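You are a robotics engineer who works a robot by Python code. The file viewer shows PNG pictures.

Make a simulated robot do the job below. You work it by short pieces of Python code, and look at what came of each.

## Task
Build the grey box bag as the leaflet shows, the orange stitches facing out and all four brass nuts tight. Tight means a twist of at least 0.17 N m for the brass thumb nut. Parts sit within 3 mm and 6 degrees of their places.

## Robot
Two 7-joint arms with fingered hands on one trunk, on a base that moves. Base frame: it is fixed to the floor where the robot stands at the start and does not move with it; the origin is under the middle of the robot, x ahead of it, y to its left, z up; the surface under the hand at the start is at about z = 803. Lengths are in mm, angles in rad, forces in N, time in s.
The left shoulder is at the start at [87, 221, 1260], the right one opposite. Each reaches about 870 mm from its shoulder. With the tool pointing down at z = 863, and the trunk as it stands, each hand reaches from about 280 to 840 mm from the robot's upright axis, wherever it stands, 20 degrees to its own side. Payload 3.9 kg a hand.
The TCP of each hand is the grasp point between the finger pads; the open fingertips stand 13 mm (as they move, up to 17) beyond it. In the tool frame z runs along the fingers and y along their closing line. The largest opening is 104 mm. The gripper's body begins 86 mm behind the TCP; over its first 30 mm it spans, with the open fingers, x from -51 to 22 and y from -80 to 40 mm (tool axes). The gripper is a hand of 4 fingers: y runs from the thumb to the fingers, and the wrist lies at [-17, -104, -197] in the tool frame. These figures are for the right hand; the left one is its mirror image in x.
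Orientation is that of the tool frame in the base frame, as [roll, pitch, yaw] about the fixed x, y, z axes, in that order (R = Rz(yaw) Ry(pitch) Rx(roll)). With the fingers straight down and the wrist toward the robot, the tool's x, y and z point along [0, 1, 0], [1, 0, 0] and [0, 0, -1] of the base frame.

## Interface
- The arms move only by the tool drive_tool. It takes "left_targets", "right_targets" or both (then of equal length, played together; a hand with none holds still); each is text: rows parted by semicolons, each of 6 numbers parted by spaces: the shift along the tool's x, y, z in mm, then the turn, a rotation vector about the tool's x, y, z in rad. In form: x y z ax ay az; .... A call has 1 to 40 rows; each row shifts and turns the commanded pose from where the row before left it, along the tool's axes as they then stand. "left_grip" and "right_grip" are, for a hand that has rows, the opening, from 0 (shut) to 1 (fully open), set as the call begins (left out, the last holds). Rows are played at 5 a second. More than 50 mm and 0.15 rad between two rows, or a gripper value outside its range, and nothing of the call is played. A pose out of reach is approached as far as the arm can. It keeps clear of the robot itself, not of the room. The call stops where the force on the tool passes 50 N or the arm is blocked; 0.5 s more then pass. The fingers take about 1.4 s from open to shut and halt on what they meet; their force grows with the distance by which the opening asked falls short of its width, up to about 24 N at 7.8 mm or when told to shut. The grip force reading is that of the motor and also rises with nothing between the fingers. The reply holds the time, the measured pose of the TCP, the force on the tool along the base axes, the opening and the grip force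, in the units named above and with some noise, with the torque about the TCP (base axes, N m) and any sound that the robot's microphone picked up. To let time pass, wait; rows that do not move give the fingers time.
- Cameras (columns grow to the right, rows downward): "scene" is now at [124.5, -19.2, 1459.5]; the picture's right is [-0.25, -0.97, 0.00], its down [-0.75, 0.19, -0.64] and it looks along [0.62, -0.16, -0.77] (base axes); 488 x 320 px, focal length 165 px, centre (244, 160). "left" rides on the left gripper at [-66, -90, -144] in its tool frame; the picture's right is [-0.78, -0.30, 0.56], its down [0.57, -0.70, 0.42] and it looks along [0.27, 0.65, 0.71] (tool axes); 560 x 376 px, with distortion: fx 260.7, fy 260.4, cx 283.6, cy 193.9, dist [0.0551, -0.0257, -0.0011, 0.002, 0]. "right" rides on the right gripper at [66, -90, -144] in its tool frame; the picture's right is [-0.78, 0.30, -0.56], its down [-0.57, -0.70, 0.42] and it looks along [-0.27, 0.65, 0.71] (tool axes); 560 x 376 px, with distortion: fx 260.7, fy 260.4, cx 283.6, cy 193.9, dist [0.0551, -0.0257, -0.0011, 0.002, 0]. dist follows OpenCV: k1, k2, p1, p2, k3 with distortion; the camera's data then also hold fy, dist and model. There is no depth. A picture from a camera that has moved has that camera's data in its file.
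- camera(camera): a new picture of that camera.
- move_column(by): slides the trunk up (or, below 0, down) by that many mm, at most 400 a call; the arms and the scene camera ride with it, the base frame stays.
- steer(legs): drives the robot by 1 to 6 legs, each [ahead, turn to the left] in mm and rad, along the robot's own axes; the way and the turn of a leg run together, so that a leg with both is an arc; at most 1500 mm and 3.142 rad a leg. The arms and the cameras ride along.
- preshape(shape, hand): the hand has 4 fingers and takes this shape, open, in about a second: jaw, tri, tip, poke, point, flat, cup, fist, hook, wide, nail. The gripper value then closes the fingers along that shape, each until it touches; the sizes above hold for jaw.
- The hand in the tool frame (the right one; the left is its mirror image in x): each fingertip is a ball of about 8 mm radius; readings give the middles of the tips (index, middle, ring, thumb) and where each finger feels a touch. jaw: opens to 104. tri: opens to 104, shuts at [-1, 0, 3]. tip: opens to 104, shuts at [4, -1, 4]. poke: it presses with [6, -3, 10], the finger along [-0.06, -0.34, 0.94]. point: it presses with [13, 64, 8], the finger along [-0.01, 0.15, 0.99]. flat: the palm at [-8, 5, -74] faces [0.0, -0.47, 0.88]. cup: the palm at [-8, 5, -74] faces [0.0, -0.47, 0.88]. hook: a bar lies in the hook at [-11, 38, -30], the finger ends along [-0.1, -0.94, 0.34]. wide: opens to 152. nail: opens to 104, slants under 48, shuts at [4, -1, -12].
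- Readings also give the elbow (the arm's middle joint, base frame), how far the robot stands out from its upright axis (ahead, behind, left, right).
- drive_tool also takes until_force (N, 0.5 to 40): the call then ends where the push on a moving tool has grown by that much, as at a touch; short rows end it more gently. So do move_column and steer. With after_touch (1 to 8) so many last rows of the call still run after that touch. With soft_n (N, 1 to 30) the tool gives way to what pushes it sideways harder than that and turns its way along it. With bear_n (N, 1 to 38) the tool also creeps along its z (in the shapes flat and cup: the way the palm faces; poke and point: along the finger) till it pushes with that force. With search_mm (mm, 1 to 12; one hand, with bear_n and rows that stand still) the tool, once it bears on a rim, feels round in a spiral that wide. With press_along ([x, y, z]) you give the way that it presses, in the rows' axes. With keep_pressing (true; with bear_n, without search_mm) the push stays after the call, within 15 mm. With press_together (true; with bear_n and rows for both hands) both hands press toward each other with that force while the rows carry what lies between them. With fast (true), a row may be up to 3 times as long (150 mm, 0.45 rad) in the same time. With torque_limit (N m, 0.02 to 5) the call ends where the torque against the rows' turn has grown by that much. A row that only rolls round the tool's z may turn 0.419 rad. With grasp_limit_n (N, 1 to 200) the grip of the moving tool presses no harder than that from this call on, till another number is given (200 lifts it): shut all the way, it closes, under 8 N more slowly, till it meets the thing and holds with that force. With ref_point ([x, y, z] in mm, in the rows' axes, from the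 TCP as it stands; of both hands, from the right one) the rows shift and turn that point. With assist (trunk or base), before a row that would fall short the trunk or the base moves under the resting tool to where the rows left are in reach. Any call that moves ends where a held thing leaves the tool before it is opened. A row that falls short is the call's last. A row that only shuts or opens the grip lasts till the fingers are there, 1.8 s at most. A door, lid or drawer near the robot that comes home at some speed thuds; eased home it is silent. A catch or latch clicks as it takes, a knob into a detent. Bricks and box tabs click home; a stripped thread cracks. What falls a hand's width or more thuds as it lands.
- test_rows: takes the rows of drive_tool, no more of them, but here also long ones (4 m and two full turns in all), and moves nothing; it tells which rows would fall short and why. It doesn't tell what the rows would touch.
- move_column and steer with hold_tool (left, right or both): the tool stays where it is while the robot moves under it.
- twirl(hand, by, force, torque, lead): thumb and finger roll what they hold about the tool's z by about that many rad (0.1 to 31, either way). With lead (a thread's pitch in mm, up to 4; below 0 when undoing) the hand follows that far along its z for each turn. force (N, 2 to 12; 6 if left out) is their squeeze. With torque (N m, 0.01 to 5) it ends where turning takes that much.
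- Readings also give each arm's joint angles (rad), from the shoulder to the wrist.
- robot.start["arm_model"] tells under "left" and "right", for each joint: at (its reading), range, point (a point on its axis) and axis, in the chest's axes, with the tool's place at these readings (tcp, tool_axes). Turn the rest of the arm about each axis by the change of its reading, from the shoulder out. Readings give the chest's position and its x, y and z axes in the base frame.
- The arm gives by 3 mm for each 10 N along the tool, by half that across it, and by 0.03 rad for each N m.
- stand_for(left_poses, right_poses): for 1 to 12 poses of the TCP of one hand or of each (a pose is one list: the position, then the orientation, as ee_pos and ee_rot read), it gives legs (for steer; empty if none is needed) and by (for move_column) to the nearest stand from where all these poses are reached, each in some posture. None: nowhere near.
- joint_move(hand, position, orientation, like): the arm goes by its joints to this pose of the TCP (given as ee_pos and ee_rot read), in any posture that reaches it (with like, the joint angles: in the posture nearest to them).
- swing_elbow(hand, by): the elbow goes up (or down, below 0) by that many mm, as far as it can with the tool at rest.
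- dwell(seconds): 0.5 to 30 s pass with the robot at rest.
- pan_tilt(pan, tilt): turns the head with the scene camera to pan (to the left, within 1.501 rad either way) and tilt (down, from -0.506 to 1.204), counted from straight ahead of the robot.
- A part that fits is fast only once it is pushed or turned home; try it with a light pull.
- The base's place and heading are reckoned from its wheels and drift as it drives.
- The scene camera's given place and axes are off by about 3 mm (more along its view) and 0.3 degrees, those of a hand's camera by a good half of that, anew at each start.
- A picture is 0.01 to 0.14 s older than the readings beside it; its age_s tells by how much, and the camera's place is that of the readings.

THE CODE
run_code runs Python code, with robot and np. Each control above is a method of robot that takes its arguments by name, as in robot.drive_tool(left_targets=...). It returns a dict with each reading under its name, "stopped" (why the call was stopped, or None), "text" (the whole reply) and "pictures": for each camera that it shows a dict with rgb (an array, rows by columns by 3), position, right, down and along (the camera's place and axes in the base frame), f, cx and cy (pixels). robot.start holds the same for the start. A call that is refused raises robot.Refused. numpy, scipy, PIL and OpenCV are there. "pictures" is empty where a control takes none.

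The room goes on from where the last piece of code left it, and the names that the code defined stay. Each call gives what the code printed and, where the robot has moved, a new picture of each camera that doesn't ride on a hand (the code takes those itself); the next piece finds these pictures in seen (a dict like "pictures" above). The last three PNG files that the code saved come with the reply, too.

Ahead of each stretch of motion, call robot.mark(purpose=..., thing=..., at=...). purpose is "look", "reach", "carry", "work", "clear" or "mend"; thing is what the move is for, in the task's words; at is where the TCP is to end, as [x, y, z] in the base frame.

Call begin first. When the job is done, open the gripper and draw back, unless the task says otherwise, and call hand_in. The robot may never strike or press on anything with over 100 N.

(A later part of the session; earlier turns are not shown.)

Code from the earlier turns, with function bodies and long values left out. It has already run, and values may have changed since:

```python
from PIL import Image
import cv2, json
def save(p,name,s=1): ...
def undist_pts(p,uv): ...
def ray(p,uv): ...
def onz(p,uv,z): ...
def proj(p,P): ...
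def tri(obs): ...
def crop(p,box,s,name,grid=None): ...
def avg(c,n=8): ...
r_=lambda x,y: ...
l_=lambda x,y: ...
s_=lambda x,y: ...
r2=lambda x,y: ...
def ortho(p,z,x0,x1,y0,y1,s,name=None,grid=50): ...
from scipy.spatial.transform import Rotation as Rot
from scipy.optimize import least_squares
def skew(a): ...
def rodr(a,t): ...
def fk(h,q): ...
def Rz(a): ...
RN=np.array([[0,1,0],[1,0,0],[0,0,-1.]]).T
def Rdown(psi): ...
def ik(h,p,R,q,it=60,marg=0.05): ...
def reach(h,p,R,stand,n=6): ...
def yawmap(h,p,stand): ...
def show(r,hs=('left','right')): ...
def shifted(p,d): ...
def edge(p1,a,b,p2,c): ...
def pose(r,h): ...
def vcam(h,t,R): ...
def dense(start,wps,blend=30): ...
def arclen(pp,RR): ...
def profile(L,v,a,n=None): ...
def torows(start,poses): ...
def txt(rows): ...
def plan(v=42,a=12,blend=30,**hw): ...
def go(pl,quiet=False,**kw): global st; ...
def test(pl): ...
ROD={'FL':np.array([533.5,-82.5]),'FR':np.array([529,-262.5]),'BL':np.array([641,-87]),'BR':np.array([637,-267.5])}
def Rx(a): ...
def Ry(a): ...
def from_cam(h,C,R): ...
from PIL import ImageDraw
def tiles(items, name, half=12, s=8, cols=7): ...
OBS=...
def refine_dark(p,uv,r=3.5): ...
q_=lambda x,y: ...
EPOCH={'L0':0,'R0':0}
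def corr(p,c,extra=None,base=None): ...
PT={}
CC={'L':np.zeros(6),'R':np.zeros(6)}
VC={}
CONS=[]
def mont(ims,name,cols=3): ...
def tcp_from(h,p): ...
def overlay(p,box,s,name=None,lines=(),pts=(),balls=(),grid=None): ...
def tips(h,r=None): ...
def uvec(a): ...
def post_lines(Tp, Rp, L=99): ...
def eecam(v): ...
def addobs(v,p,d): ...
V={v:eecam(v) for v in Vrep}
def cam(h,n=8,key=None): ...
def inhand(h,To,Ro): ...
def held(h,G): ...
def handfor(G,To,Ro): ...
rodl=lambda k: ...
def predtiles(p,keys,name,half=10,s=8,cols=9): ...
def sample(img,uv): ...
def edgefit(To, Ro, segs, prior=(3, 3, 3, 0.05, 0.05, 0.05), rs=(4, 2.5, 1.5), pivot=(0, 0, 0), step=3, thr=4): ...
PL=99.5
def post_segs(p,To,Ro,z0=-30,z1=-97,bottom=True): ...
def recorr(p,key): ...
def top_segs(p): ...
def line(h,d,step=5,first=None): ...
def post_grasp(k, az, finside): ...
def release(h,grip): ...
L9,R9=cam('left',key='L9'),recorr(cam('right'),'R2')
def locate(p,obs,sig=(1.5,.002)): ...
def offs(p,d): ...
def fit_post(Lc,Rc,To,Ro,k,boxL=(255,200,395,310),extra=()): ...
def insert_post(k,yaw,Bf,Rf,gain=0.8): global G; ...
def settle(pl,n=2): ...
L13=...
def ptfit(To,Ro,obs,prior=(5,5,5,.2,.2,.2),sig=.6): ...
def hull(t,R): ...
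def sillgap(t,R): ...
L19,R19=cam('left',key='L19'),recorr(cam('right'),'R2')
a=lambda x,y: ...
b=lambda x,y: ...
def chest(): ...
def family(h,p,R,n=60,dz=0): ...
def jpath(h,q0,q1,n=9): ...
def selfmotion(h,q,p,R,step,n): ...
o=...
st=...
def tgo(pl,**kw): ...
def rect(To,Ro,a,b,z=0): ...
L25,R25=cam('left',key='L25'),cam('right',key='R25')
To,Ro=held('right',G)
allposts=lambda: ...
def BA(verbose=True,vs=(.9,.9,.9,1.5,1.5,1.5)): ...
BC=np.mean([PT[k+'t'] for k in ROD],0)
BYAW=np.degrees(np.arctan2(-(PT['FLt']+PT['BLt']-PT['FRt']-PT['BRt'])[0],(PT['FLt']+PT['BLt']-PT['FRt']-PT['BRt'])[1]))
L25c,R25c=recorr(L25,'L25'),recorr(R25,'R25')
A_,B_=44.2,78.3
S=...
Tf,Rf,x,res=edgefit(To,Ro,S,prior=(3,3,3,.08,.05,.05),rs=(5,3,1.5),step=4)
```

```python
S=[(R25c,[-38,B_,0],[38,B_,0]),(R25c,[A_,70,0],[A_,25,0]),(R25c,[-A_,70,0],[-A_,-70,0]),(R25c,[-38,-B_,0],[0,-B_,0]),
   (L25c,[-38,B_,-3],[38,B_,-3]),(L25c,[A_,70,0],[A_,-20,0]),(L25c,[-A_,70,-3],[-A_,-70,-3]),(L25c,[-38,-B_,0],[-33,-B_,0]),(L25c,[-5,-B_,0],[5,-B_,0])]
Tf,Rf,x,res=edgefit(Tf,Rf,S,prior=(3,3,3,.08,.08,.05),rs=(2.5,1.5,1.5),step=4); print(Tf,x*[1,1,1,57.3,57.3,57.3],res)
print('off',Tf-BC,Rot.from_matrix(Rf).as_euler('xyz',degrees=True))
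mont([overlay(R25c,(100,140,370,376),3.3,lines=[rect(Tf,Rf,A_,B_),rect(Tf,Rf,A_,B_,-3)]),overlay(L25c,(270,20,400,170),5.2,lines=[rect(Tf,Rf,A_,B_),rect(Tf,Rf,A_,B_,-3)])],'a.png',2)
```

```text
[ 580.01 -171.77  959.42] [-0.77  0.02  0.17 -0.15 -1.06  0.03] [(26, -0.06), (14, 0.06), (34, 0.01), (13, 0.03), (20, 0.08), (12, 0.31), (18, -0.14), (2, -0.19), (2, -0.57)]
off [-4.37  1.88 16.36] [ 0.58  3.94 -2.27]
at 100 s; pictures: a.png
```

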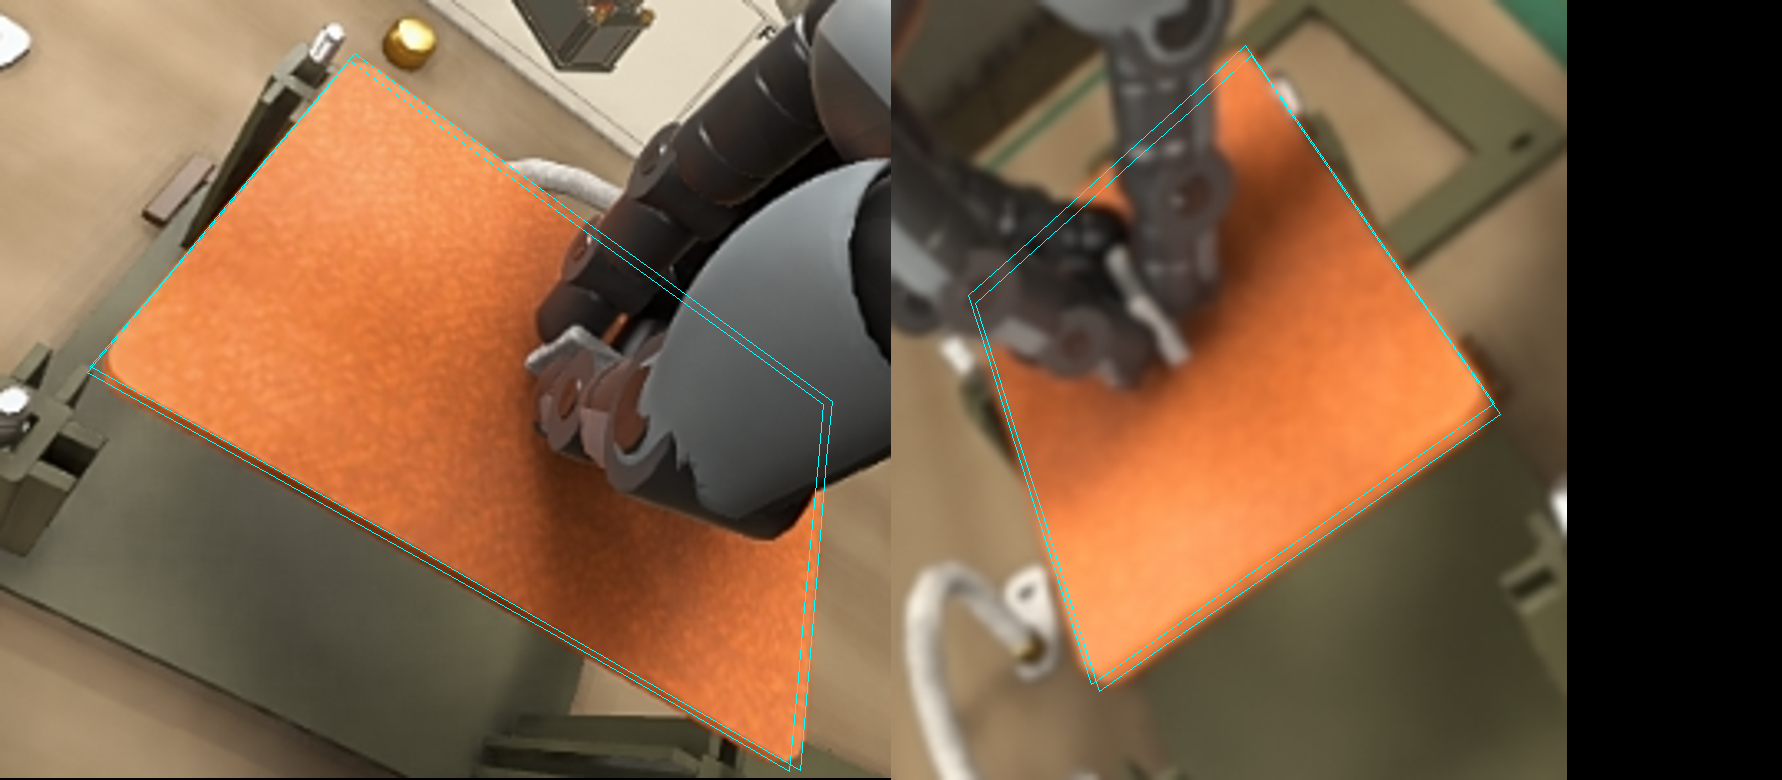

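```python
G=inhand('right',Tf,Rf); f0=handfor(G,np.r_[BC[:2],948],Rz(BYAW))
robot.mark(purpose='carry',thing='orange liner',at=(f0[0]-[0,0,120]).tolist())
t,R=pose(st,'right'); mid=((t+f0[0])/2,Rot.from_matrix([R,f0[1]]).mean().as_matrix())
P=[mid,f0]+[(f0[0]-[0,0,5*(i+1)],f0[1]) for i in range(25)]
tgo({'right_targets':txt(torows((t,R),P))},until_force=3)
To,Ro=held('right',G); print(To)
L26,R26=recorr(cam('left'),'L25'),cam('right')
mont([overlay(R26,(40,100,400,376),2.5,lines=[rect(To,Ro,A_,B_)]),overlay(L26,(270,40,460,240),4,lines=[rect(np.r_[BC[:2],827.5],Rz(BYAW),A_,B_)])],'a.png',2)
```

```text
t 106.5 stopped stopped in row 27 (right hand): the force on the tool changed by as much as was asked; the commanded pose now lies on the row's line, as far along as the tool got
right [ 586.6 -175.   844. ] [3.078, 0.014, 1.547] F [0.3 1.2 0.6] M [-0.01, -0.01, -0.05] w 2.3 g 9.8
right joints allow a turn about the tool's z of: [1.571, -5.236]
stopped in row 27 (right hand): the force on the tool changed by as much as was asked; the commanded pose now lies on the row's line, as far along as the tool got
right_touch [[7.3, 0.1, 1.8], [-10.3, -1.4, 2.6], None, [-0.2, -3.9, 1.3]]
[ 584.36 -176.39  827.87]
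at 107 s; pictures: scene, a.png
```

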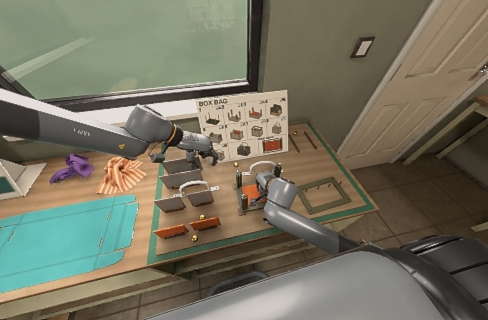

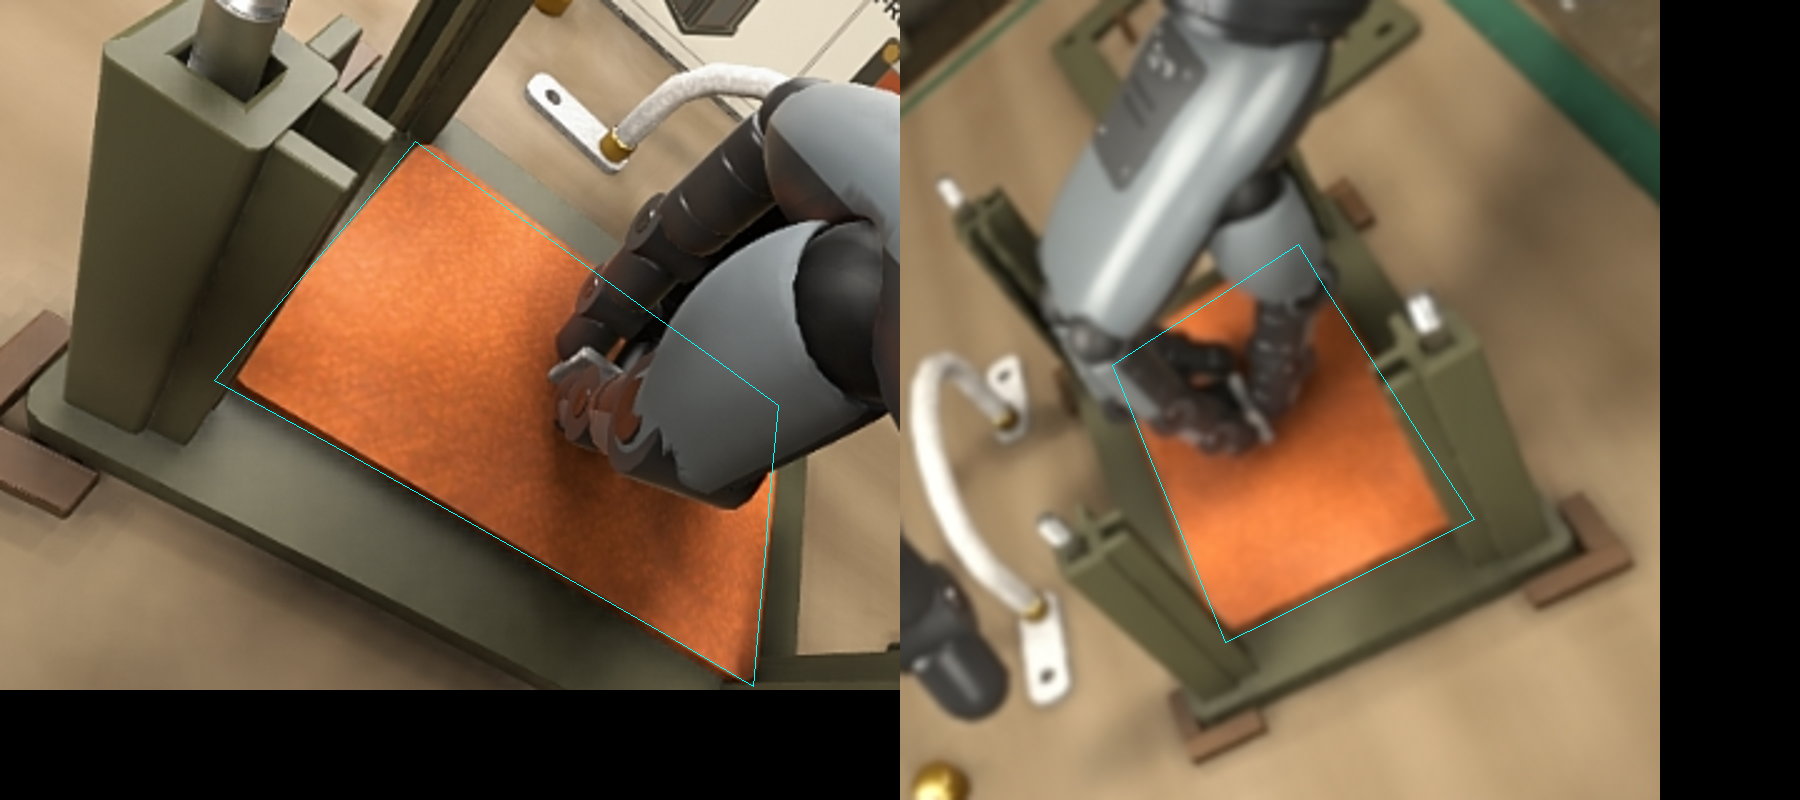

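```python
S=[(R26,[-25,B_,0],[30,B_,0]),(R26,[A_,70,0],[A_,25,0]),(R26,[-A_,65,0],[-A_,-60,0]),
   (L26,[-35,B_,0],[38,B_,0]),(L26,[A_,70,0],[A_,0,0]),(L26,[-A_,0,0],[-A_,-25,0]),(L26,[-2,-B_,0],[20,-B_,0])]
Tf,Rf,x,res=edgefit(To,Ro,S,prior=(3,3,1,.03,.05,.05),rs=(3.5,2,1.5),step=4); print(Tf,x*[1,1,1,57.3,57.3,57.3],res)
print('off',Tf-BC,Rot.from_matrix(Rf).as_euler('xyz',degrees=True))
bot=[l for k,y in (('FR',0),('BR',90),('BL',180),('FL',-90)) for l in post_lines(np.r_[PT[k+'t'][:2],924],Rz(BYAW+y),PL)[::2]]
mont([overlay(R26,(20,100,400,376),2.5,lines=[rect(Tf,Rf,A_,B_)]+bot),overlay(L26,(270,40,460,240),4,lines=[rect(Tf,Rf,A_,B_)]+bot)],'a.png',2)
ortho(R26,827.5,510,660,-290,-60,5,'b.png',20)
```

```text
[ 584.79 -176.83  828.94] [ 0.44 -0.44  1.07  0.08 -0.33 -0.92] [(17, -0.06), (14, 0.09), (40, 0.03), (14, 0.12), (9, -0.55), (3, -0.61), (3, 0.25)]
off [   0.41   -3.17 -114.12] [-0.27 -0.12 -2.91]
at 107 s; pictures: a.png, b.png
```

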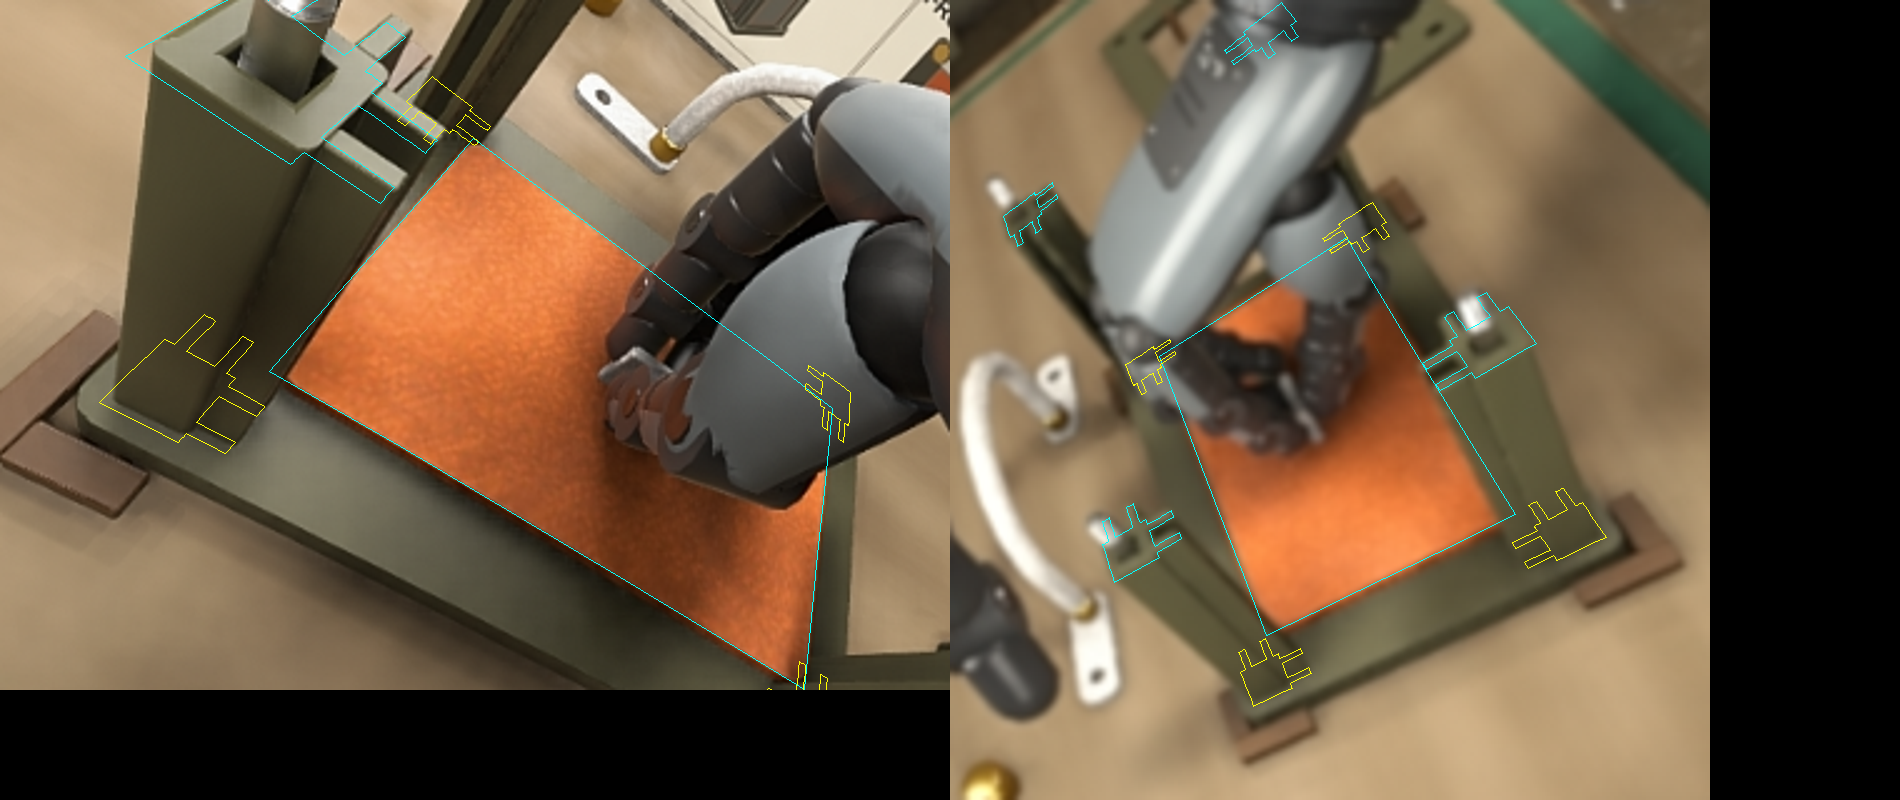

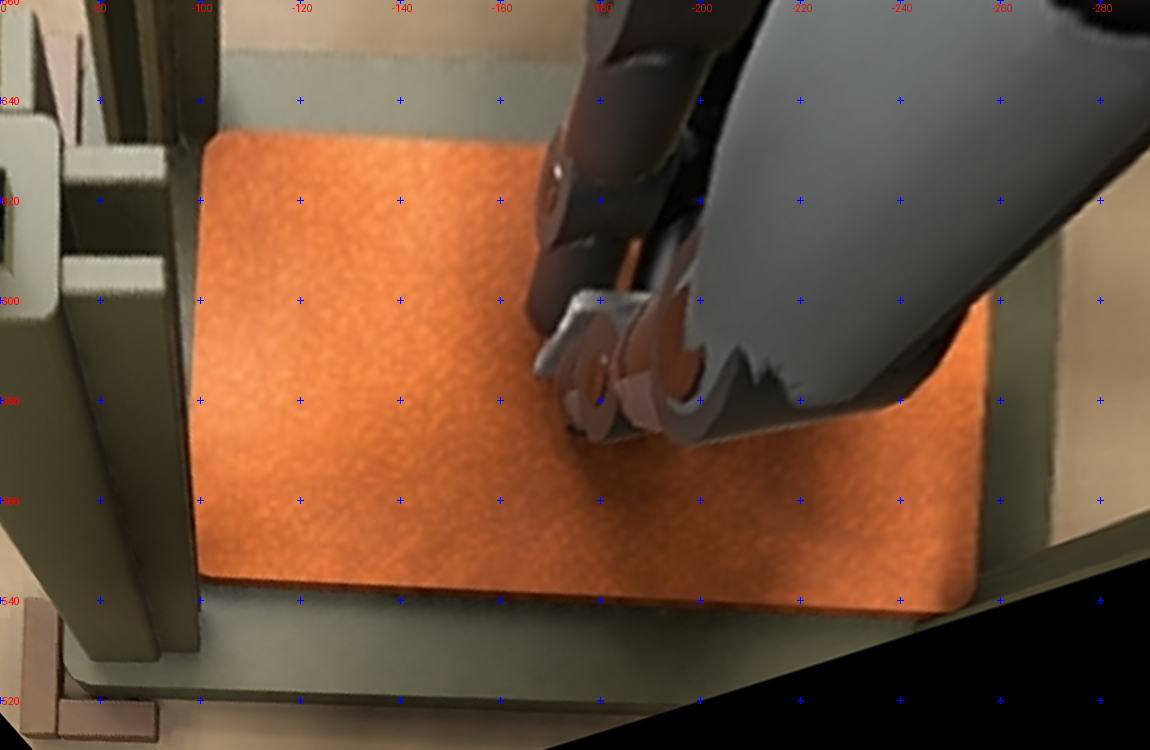

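```python
t,R=pose(st,'right')
go(settle(plan(right=[(t+[-0.8,3.0,-0.3],Rz(0.7)@R)],v=2,a=2),1))
L27,R27=recorr(cam('left'),'L25'),cam('right')
S=[(R27,[-25,B_,0],[30,B_,0]),(R27,[A_,70,0],[A_,25,0]),(R27,[-A_,65,0],[-A_,-60,0]),
   (L27,[-35,B_,0],[38,B_,0]),(L27,[A_,70,0],[A_,0,0]),(L27,[-A_,0,0],[-A_,-25,0]),(L27,[-2,-B_,0],[20,-B_,0])]
Tf,Rf,x,res=edgefit(np.r_[BC[:2],828.5],Rz(BYAW),S,prior=(3,3,1,.03,.05,.05),rs=(3.5,2,1.5),step=4); print(res)
print('off',Tf-BC,Rot.from_matrix(Rf).as_euler('xyz',degrees=True))
ortho(R27,827.5,510,660,-290,-60,5,'b.png',20)
```

```text
t 107.4 stopped None
right [ 585.1 -172.5  844.2] [3.071, 0.017, 1.555] F [-0.7  0.2 -0.4] M [0.01, -0.01, 0.03] w 2.1 g 10.1
right joints allow a turn about the tool's z of: [1.571, -5.236]
right_touch [[6.8, 0.2, 3.3], [-10.6, -0.9, 3.5], None, [0.2, -4.5, 2.1]]
[(10, -0.44), (14, 0.07), (40, 0.02), (14, 0.21), (9, -0.47), (3, -0.56), (3, 0.47)]
off [  -0.66   -1.72 -114.77] [-1.11 -0.71 -2.63]
at 107 s; pictures: scene, b.png
```

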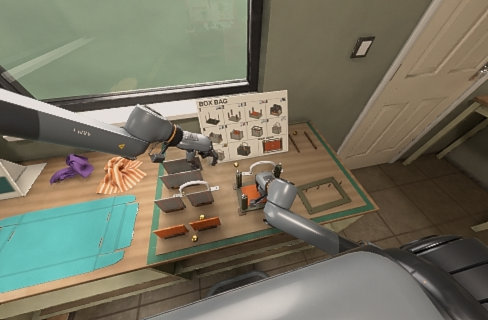

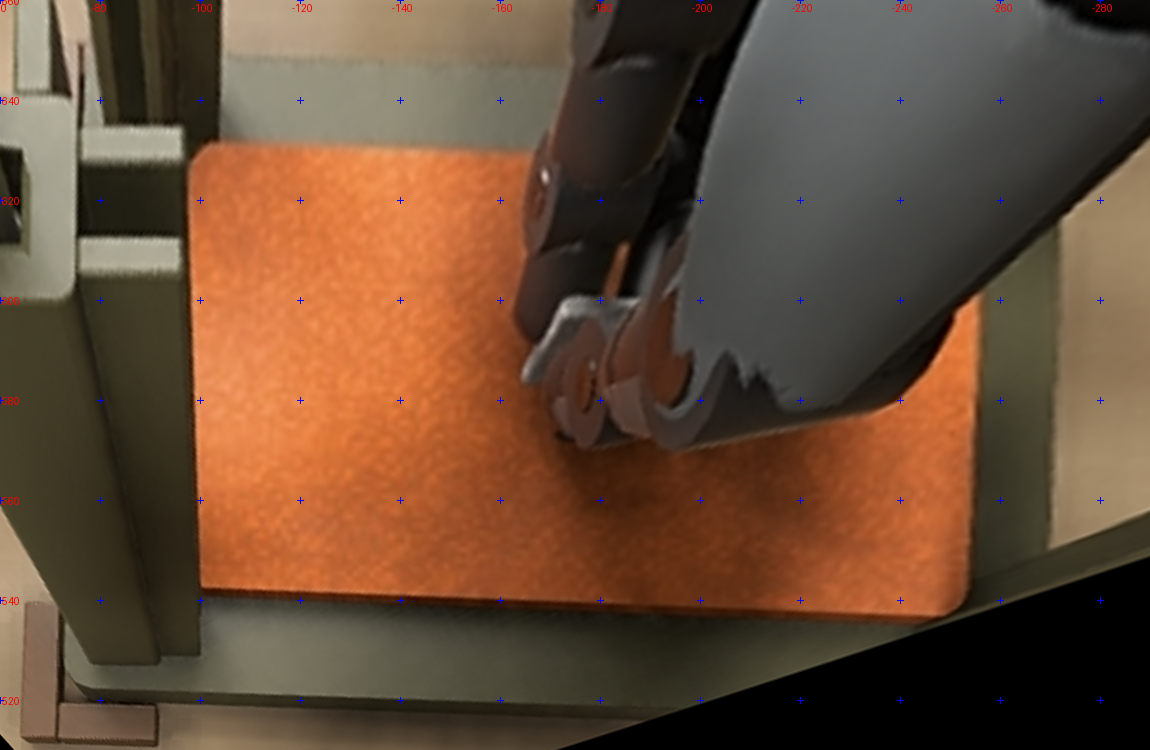

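```python
t,R=pose(st,'right')
go(plan(right=[(t+[0.3,1.3,-0.5],Rz(0.3)@R)],v=2,a=2),quiet=True)
robot.mark(purpose='clear',thing='orange liner',at=(t+[0,0,150]).tolist())
release('right',0.2); show(st,['right'])
L27,R27=recorr(cam('left'),'L25'),cam('right')
S=[(R27,[-10,B_,0],[30,B_,0]),(R27,[A_,70,0],[A_,25,0]),(R27,[-A_,65,0],[-A_,-60,0]),(R27,[-35,-B_,0],[0,-B_,0]),
   (L27,[-35,B_,0],[38,B_,0]),(L27,[A_,70,0],[A_,10,0]),(L27,[-A_,0,0],[-A_,-25,0])]
Tf,Rf,x,res=edgefit(np.r_[BC[:2],828],Rz(BYAW),S,prior=(3,3,1,.003,.003,.05),rs=(3.5,2,1.5),step=4); print(res)
print('off',Tf-BC,Rot.from_matrix(Rf).as_euler('xyz',degrees=True))
ortho(R27,827.5,510,660,-290,-60,5,'b.png',20)
```

```text
t 109.2 stopped None
right [ 584.9 -172.8  843.7] [3.069, 0.017, 1.566] F [ 0.4 -0.1  0.4] M [0.01, -0.01, -0.02] w 20.7 g 0.1
[(6, -0.98), (14, 0.08), (40, -0.01), (12, -0.04), (14, 0.22), (8, -0.07), (3, -0.37)]
off [  -0.76   -1.1  -115.35] [-0.93 -0.73 -2.01]
at 109 s; pictures: scene, b.png
```

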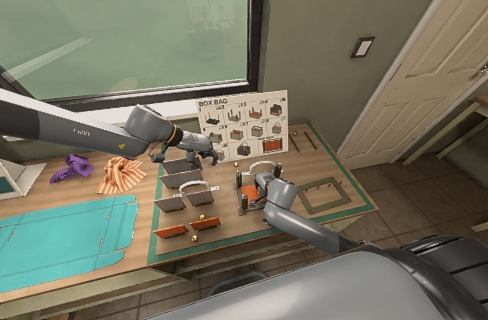

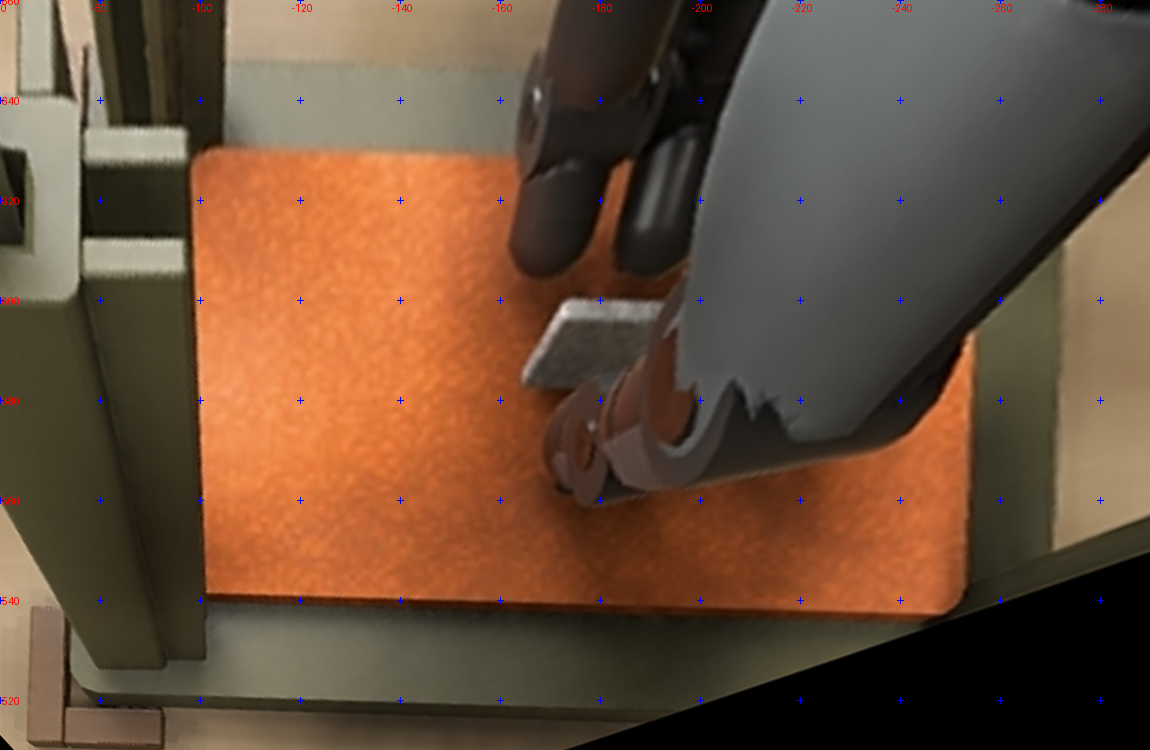

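```python
cW1=(PT['W1R']+PT['W1L'])/2; cW2=(PT['W2R']+PT['W2L'])/2
yawof=lambda a,b:np.degrees(np.arctan2(-(b-a)[0],(b-a)[1]))
print(cW1,cW2,yawof(PT['W1R'],PT['W1L']),yawof(PT['W2R'],PT['W2L']))
robot.mark(purpose='reach',thing='long wall',at=(cW1-[0,0,12]).tolist())
st=robot.preshape(shape='jaw',hand='left')
RW=Rz(44)@Ry(-25)@Rx(10)@RN; TW=from_cam('right',(440,-452,1050),RW); print(TW)
t,R=pose(st,'right'); tl,Rl=pose(st,'left')
WR=[(t+[0,0,150],R),((575,-300,995),Rz(25)@Ry(-18)@RN),(TW,RW)]
WL=[((690,100,990),Rdown(-140)),(cW1+[0,0,55],Rdown(-178)),(cW1+[0,0,30],Rdown(-182))]
tgo(settle(plan(left=WL,right=WR,blend=25)),left_grip=0.27)
print(st['left_joint angles'],st['left_elbow'],st['right_joint angles'])
L28,R28=cam('left',key='L28'),cam('right',key='R28')
save(L28,'a.png',2.5); save(R28,'b.png',2.5)
```

```text
[712.11 137.63 911.01] [786.5  135.11 910.93] -2.187981910022685 -1.9735273364962922
[ 573.05 -379.11  949.12]
NOT MOVED: right hand would fall short: row 8, 9, 10, 11, 12, 13, 14, 15, 16, 17 (row 8: the arm would meet the robot's body; short by 18.0 mm and 0.07 rad; another posture of the arm reaches the last pose; with assist the robot looks for a place from which the rows are in reach)
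left fingertips at the last pose, as now bent (base frame): [[653.0, 150.0, 938.0], [656.0, 127.0, 937.0], [658.0, 104.0, 939.0], [772.0, 134.0, 940.0]]
right fingertips at the last pose, as now bent (base frame): [[581.0, -360.0, 953.0], [595.0, -372.0, 950.0], [610.0, -386.0, 950.0], [563.0, -389.0, 937.0]]
Traceback (most recent call last):
  File "code67", line 11, in <module>
    tgo(settle(plan(left=WL,right=WR,blend=25)),left_grip=0.27)
    ~~~^^^^^^^^^^^^^^^^^^^^^^^^^^^^^^^^^^^^^^^^^^^^^^^^^^^^^^^^
  File "code56", line 6, in tgo
    if not tx.startswith('every row is in reach'): print('NOT MOVED:',tx); raise RuntimeError('rows fall short')
                                                                           ^^^^^^^^^^^^^^^^^^^^^^^^^^^^^^^^^^^^^
RuntimeError: rows fall short
at 110 s; pictures: scene
```

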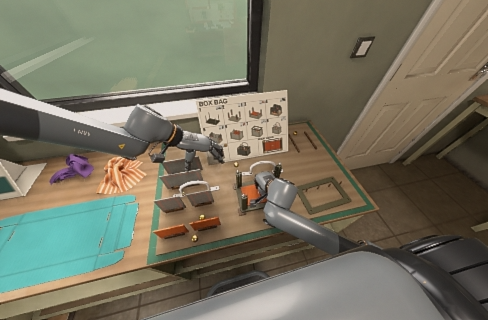

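```python
print(st['right_joint angles'],st['right_elbow'])
for W_ in ([(t+[0,0,150],R),((610,-330,1000),Rz(30)@Ry(-5)@RN),(TW,RW)],[(t+[10,0,150],R),((630,-300,1000),Rz(25)@Ry(-8)@RN),(TW+[20,-10,0],RW)],[(t+[10,0,150],Rz(8)@R),((610,-330,1000),Rz(45)@Ry(-10)@RN),(TW,RW)]):
    test(plan(right=W_,blend=25))
test(plan(left=WL+[(cW1+[0,0,-12],Rdown(-182))]))
```

```text
[-0.164, 0.696, -0.682, 2.21, -0.168, -1.152, 0.949] [192.0, -394.4, 1018.0]
14 rows: every row is in reach
right fingertips at the last pose, as now bent (base frame): [[581.0, -360.0, 953.0], [595.0, -372.0, 950.0], [610.0, -386.0, 950.0], [563.0, -389.0, 937.0]]
14 rows: every row is in reach
right fingertips at the last pose, as now bent (base frame): [[601.0, -370.0, 953.0], [615.0, -382.0, 950.0], [630.0, -396.0, 949.0], [583.0, -399.0, 937.0]]
14 rows: every row is in reach
right fingertips at the last pose, as now bent (base frame): [[581.0, -360.0, 953.0], [595.0, -372.0, 950.0], [610.0, -386.0, 950.0], [563.0, -389.0, 937.0]]
18 rows: every row is in reach
left fingertips at the last pose, as now bent (base frame): [[653.0, 150.0, 896.0], [653.0, 127.0, 895.0], [656.0, 104.0, 898.0], [772.0, 134.0, 898.0]]
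at 110 s; pictures: scene
```

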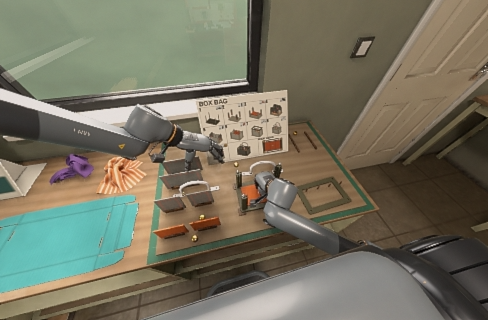

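```python
WR=[(t+[0,0,150],R),((610,-330,1000),Rz(30)@Ry(-5)@RN),(TW,RW)]
tgo(settle(plan(left=WL,right=WR,blend=25)),left_grip=0.27)
print(st['left_joint angles'],st['left_elbow'],st['right_joint angles'])
L28,R28=cam('left',key='L28'),cam('right',key='R28')
save(L28,'a.png',2.5); save(R28,'b.png',2.5)
```

```text
t 114.4 stopped None
left [711.6 136.6 942.3] [3.138, -0.005, -1.605] F [ 0.3  0.4 -0.2] M [0.03, -0.02, 0.05] w 28.0 g 0.0
right [ 573.8 -378.9  947.5] [2.697, -0.167, 2.411] F [0.8 1.  0.8] M [0.0, 0.01, 0.0] w 20.8 g 0.1
left joints allow a turn about the tool's z of: [3.491, -2.618]
right joints allow a turn about the tool's z of: [2.269, -2.618]
left_mean force [0.08, 0.32, -0.35]
right_mean force [-0.02, -0.39, 0.02]
[1.599, 0.485, -2.21, 0.726, -0.579, 1.71, 0.234] [526.1, 249.1, 1267.9] [-0.168, 0.428, 0.614, 1.97, 1.55, -1.595, -0.867]
at 114 s; pictures: scene, a.png, b.png
```

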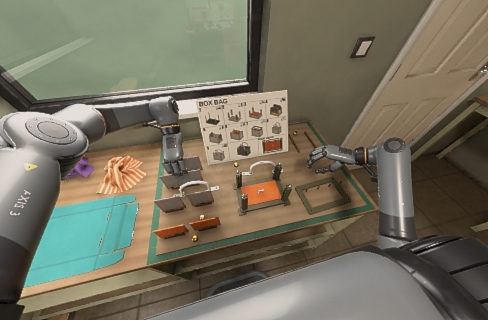

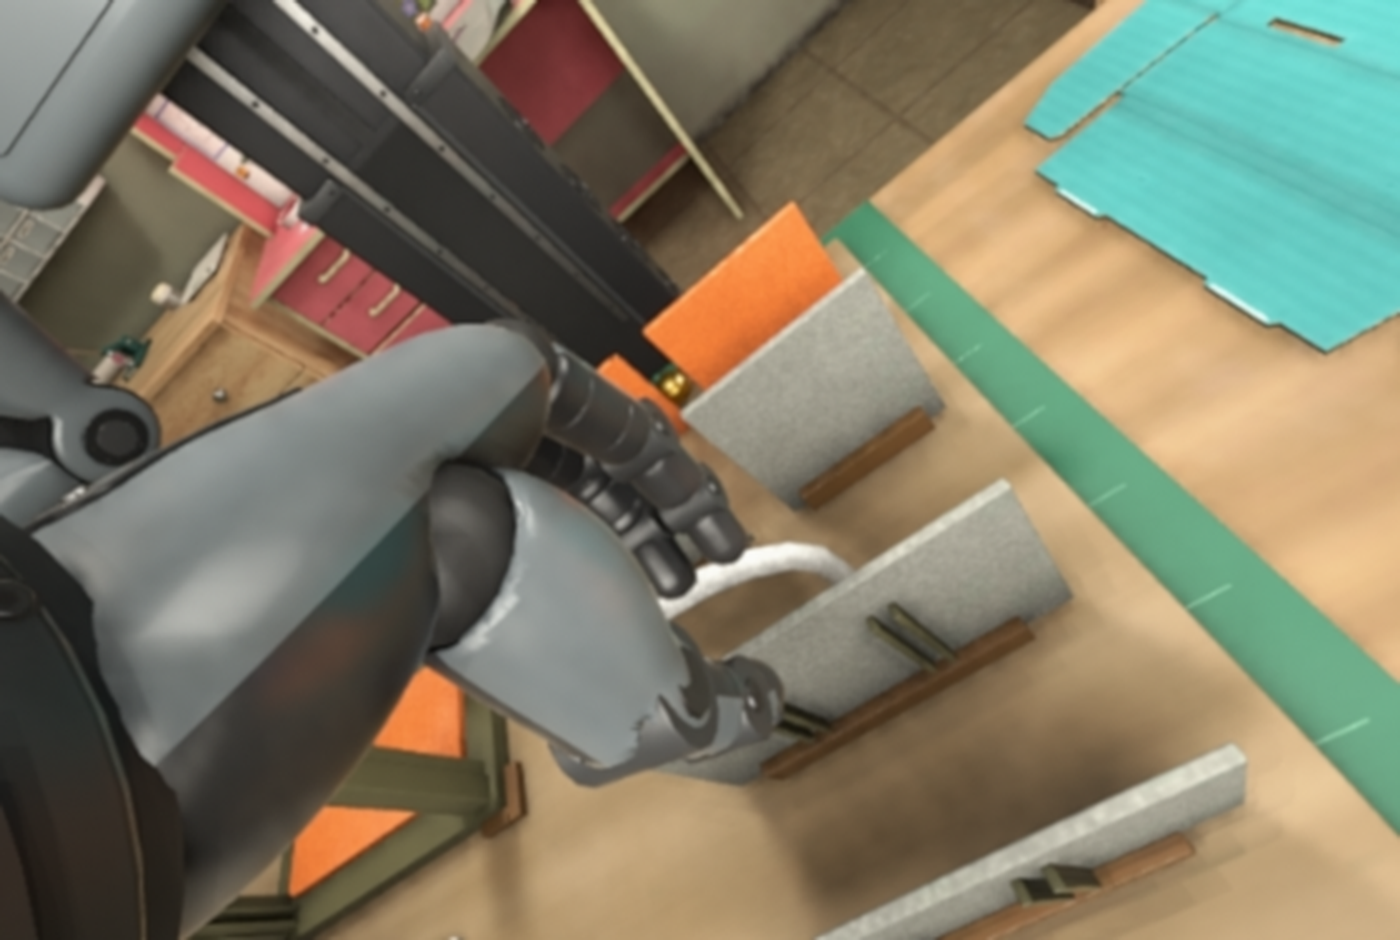

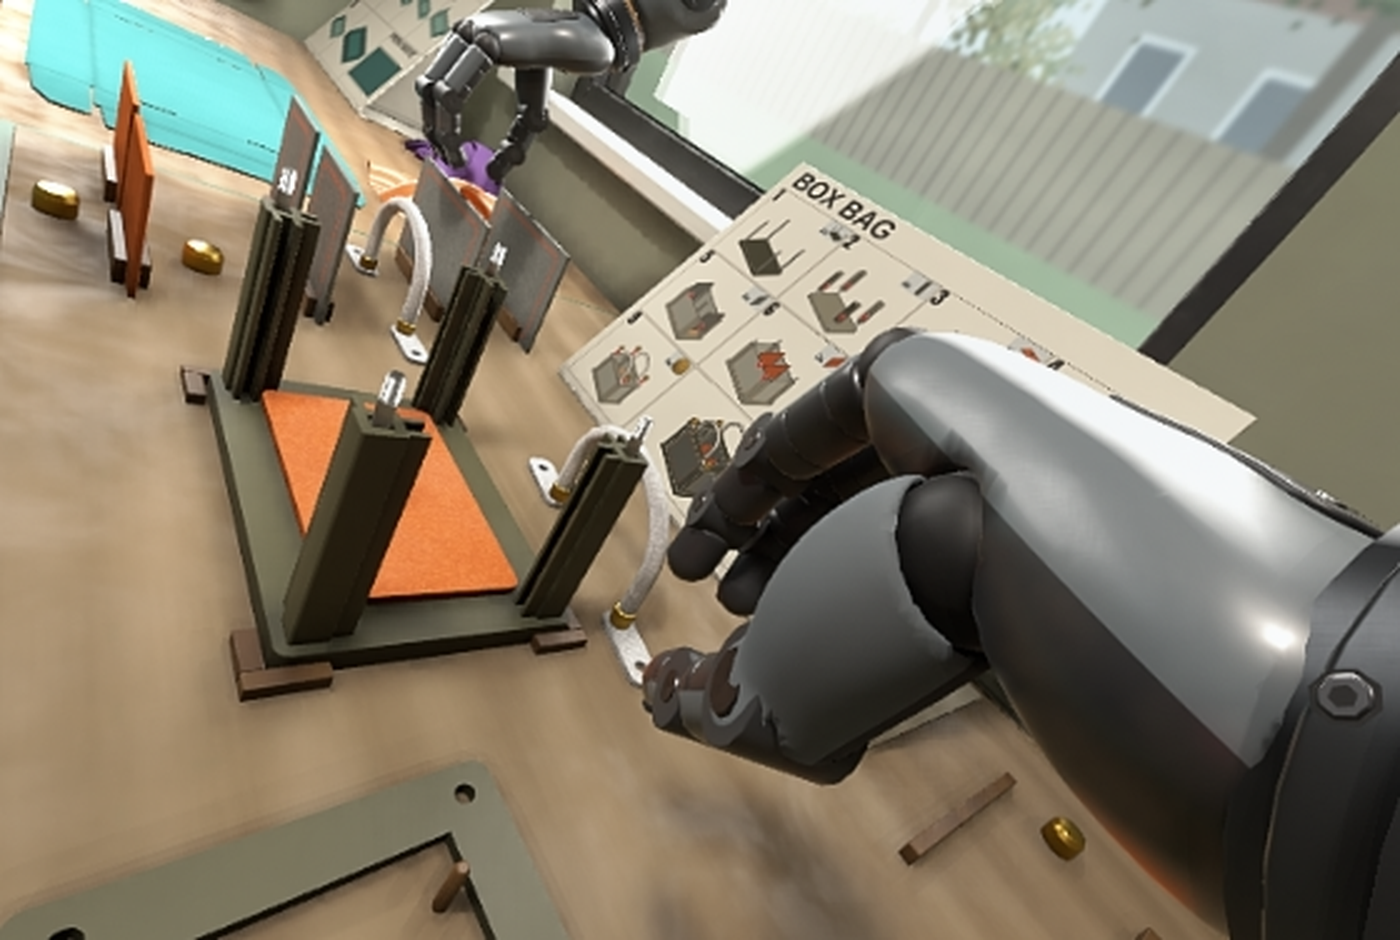

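```python
def rectify(p,O,U,Vv,u0,u1,v0,v1,s,name=None,grid=10):
    us=u0+(np.arange(int((u1-u0)*s))+.5)/s; vs=v1-(np.arange(int((v1-v0)*s))+.5)/s
    UU,VV=np.meshgrid(us,vs); P=np.array(O)+UU[...,None]*np.array(U)+VV[...,None]*np.array(Vv)
    uv=(proj(p,P.reshape(-1,3))-.5).reshape(len(vs),len(us),2).astype(np.float32)
    im=Image.fromarray(cv2.remap(p['rgb'],uv[...,0],uv[...,1],cv2.INTER_CUBIC)); d=ImageDraw.Draw(im)
    for v in range(int(np.ceil(v0/grid))*grid,int(v1)+1,grid):
        d.text((2,(v1-v)*s-5),str(v),fill=(255,0,0))
        for u in range(int(np.ceil(u0/grid))*grid,int(u1)+1,grid):
            cx,cy=(u-u0)*s,(v1-v)*s; d.line([(cx-2,cy),(cx+2,cy)],fill=(0,0,255)); d.line([(cx,cy-2),(cx,cy+2)],fill=(0,0,255))
    for u in range(int(np.ceil(u0/grid))*grid,int(u1)+1,grid): d.text(((u-u0)*s-8,2),str(u),fill=(255,0,0))
    if name: im.save(name)
    return im
rectify(L28,np.r_[cW1[:2]+2*uvec(-2.1)[:2],0],uvec(87.9),[0,0,1],-95,95,800,925,7,'a.png')
mont([ortho(L28,911,690,810,130,230,6,None,10),ortho(L28,870,690,810,130,230,6,None,10)],'b.png',2)
predtiles(R28,['FLt','BLt','FRt','BRt','h1R','h2L','frBL','frFL','S1R','W2R','W2L','lfTL','lfTR'],'c.png',half=12,cols=7)
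```

```text
at 114 s; pictures: a.png, b.png, c.png
```

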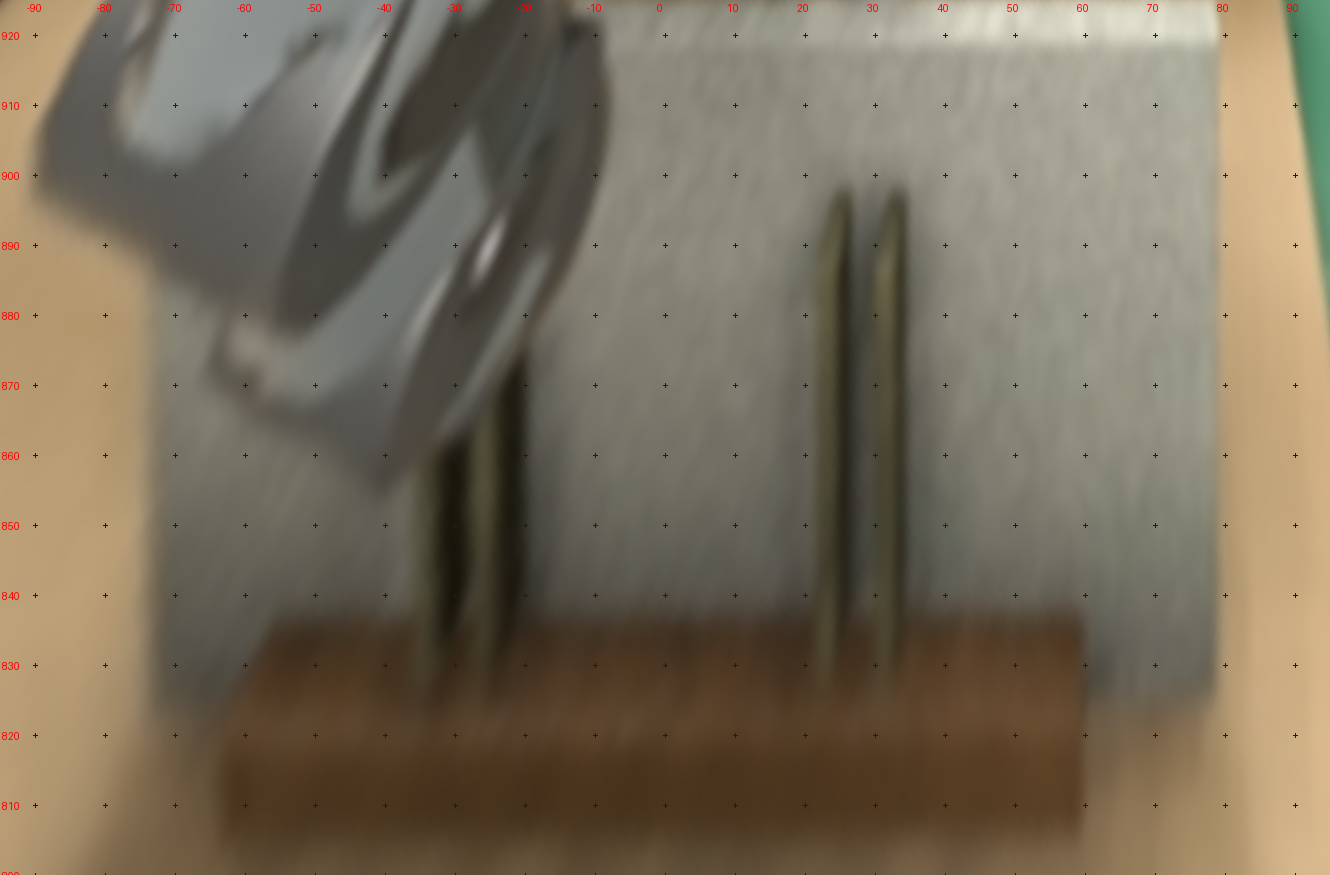

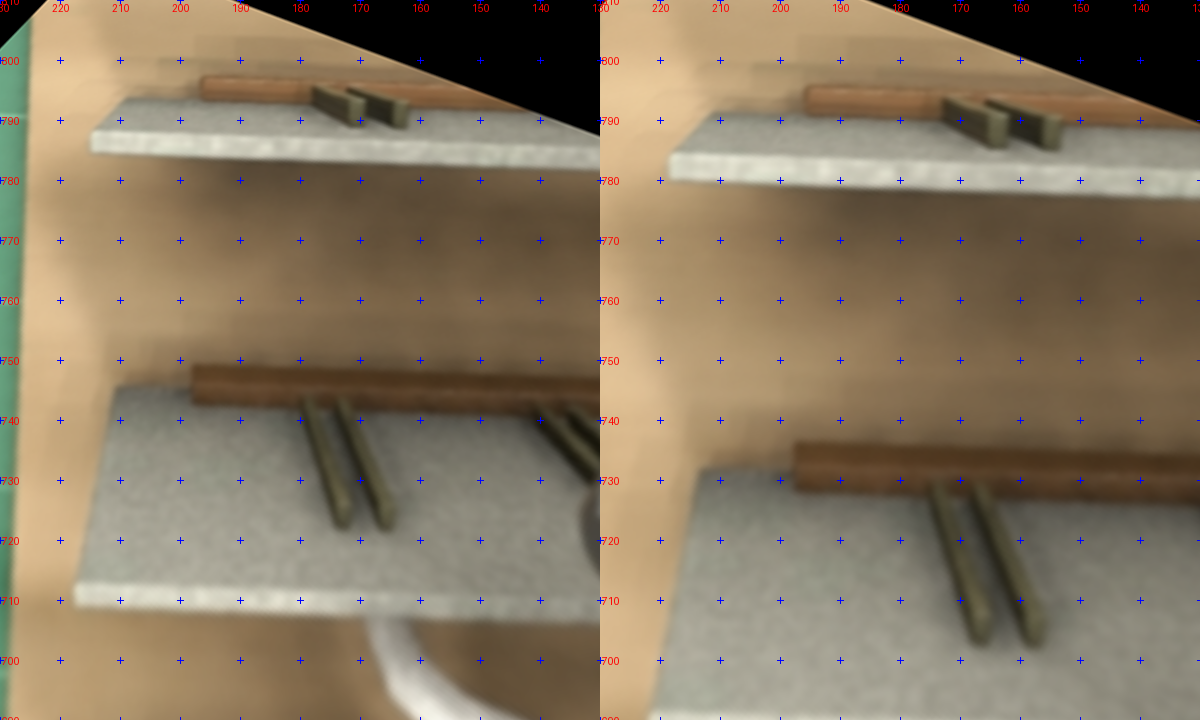

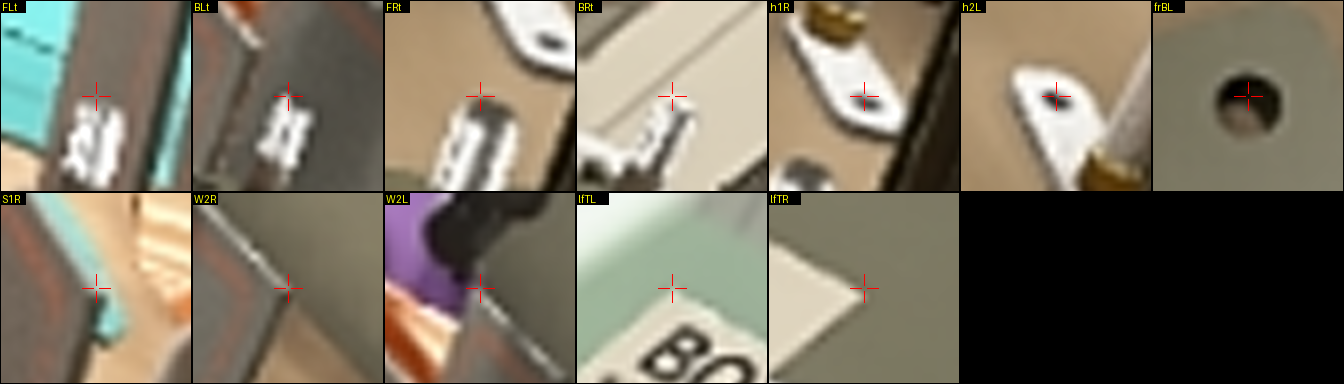

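```python
addobs('R28',R28,{'FLt':(3,9),'BLt':(3,7),'FRt':(9,14),'BRt':(2,6),'h1R':(1,6),'h2L':(1,4),'frBL':(0,8),'S1R':(0,5),'W2R':(0,3),'W2L':(-1,8),'lfTL':(0,3),'lfTR':(4,6)})
R28c=locate(R28,{k:OBS[k]['R28'] for k in OBS if 'R28' in OBS[k]})
RC=R28c
def rcam():
    q=dict(RC); q['rgb']=avg('right')['rgb']; return q
# wall frame: origin at the middle of the top edge, x toward the plain (inner) side, y along, z up
WH=98.5
def wall_lines(To,Ro,hl=79,ht=2,H=WH):
    f=lambda x:np.array([[x,-hl,0],[x,hl,0],[x,hl,-H],[x,-hl,-H],[x,-hl,0]])@Ro.T+To
    return [f(-ht),(f(ht),(255,255,0))]
S=[(L28,[2,5,0],[2,76,0]),(L28,[-2,5,0],[-2,76,0]),(L28,[2,79,-5],[2,79,-90]),(L28,[2,-79,-55],[2,-79,-90]),(L28,[2,64,-WH],[2,77,-WH]),(L28,[2,-77,-WH],[2,-68,-WH])]
Tf,Rf,x,res=edgefit(cW1+[-3,0,0],Rz(-2.1),S,prior=(3,3,1,.003,.01,.01),rs=(3,2,1.5),step=4); print(Tf,x*[1,1,1,57.3,57.3,57.3],res)
print(tcp_from('left',avg('left',1))[0],pose(st,'left')[0])
mont([overlay(L28,(240,170,450,330),4.5,lines=wall_lines(Tf,Rf),balls=[(c,8) for c in tips('left')]),overlay(R28c,(150,30,230,120),8,lines=wall_lines(cW1,Rz(-2.1)),balls=[(c,8) for c in tips('left')])],'a.png',2)
```

```text
locate [-0.38  0.82  0.61  0.45 -0.01 -0.15] [0.12 0.18 0.5  0.08 0.69 0.14 0.26 0.23 0.53 0.27 0.16 0.35]
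[708.7  138.61 911.52] [-0.41  0.98  0.51 -0.07 -0.21  0.31] [(25, 0.12), (24, -0.12), (11, 0.02), (4, -0.13), (3, 0.05), (1, 0.64)]
[711.75 135.65 941.32] [711.6 136.6 942.3]
at 114 s; pictures: a.png
```

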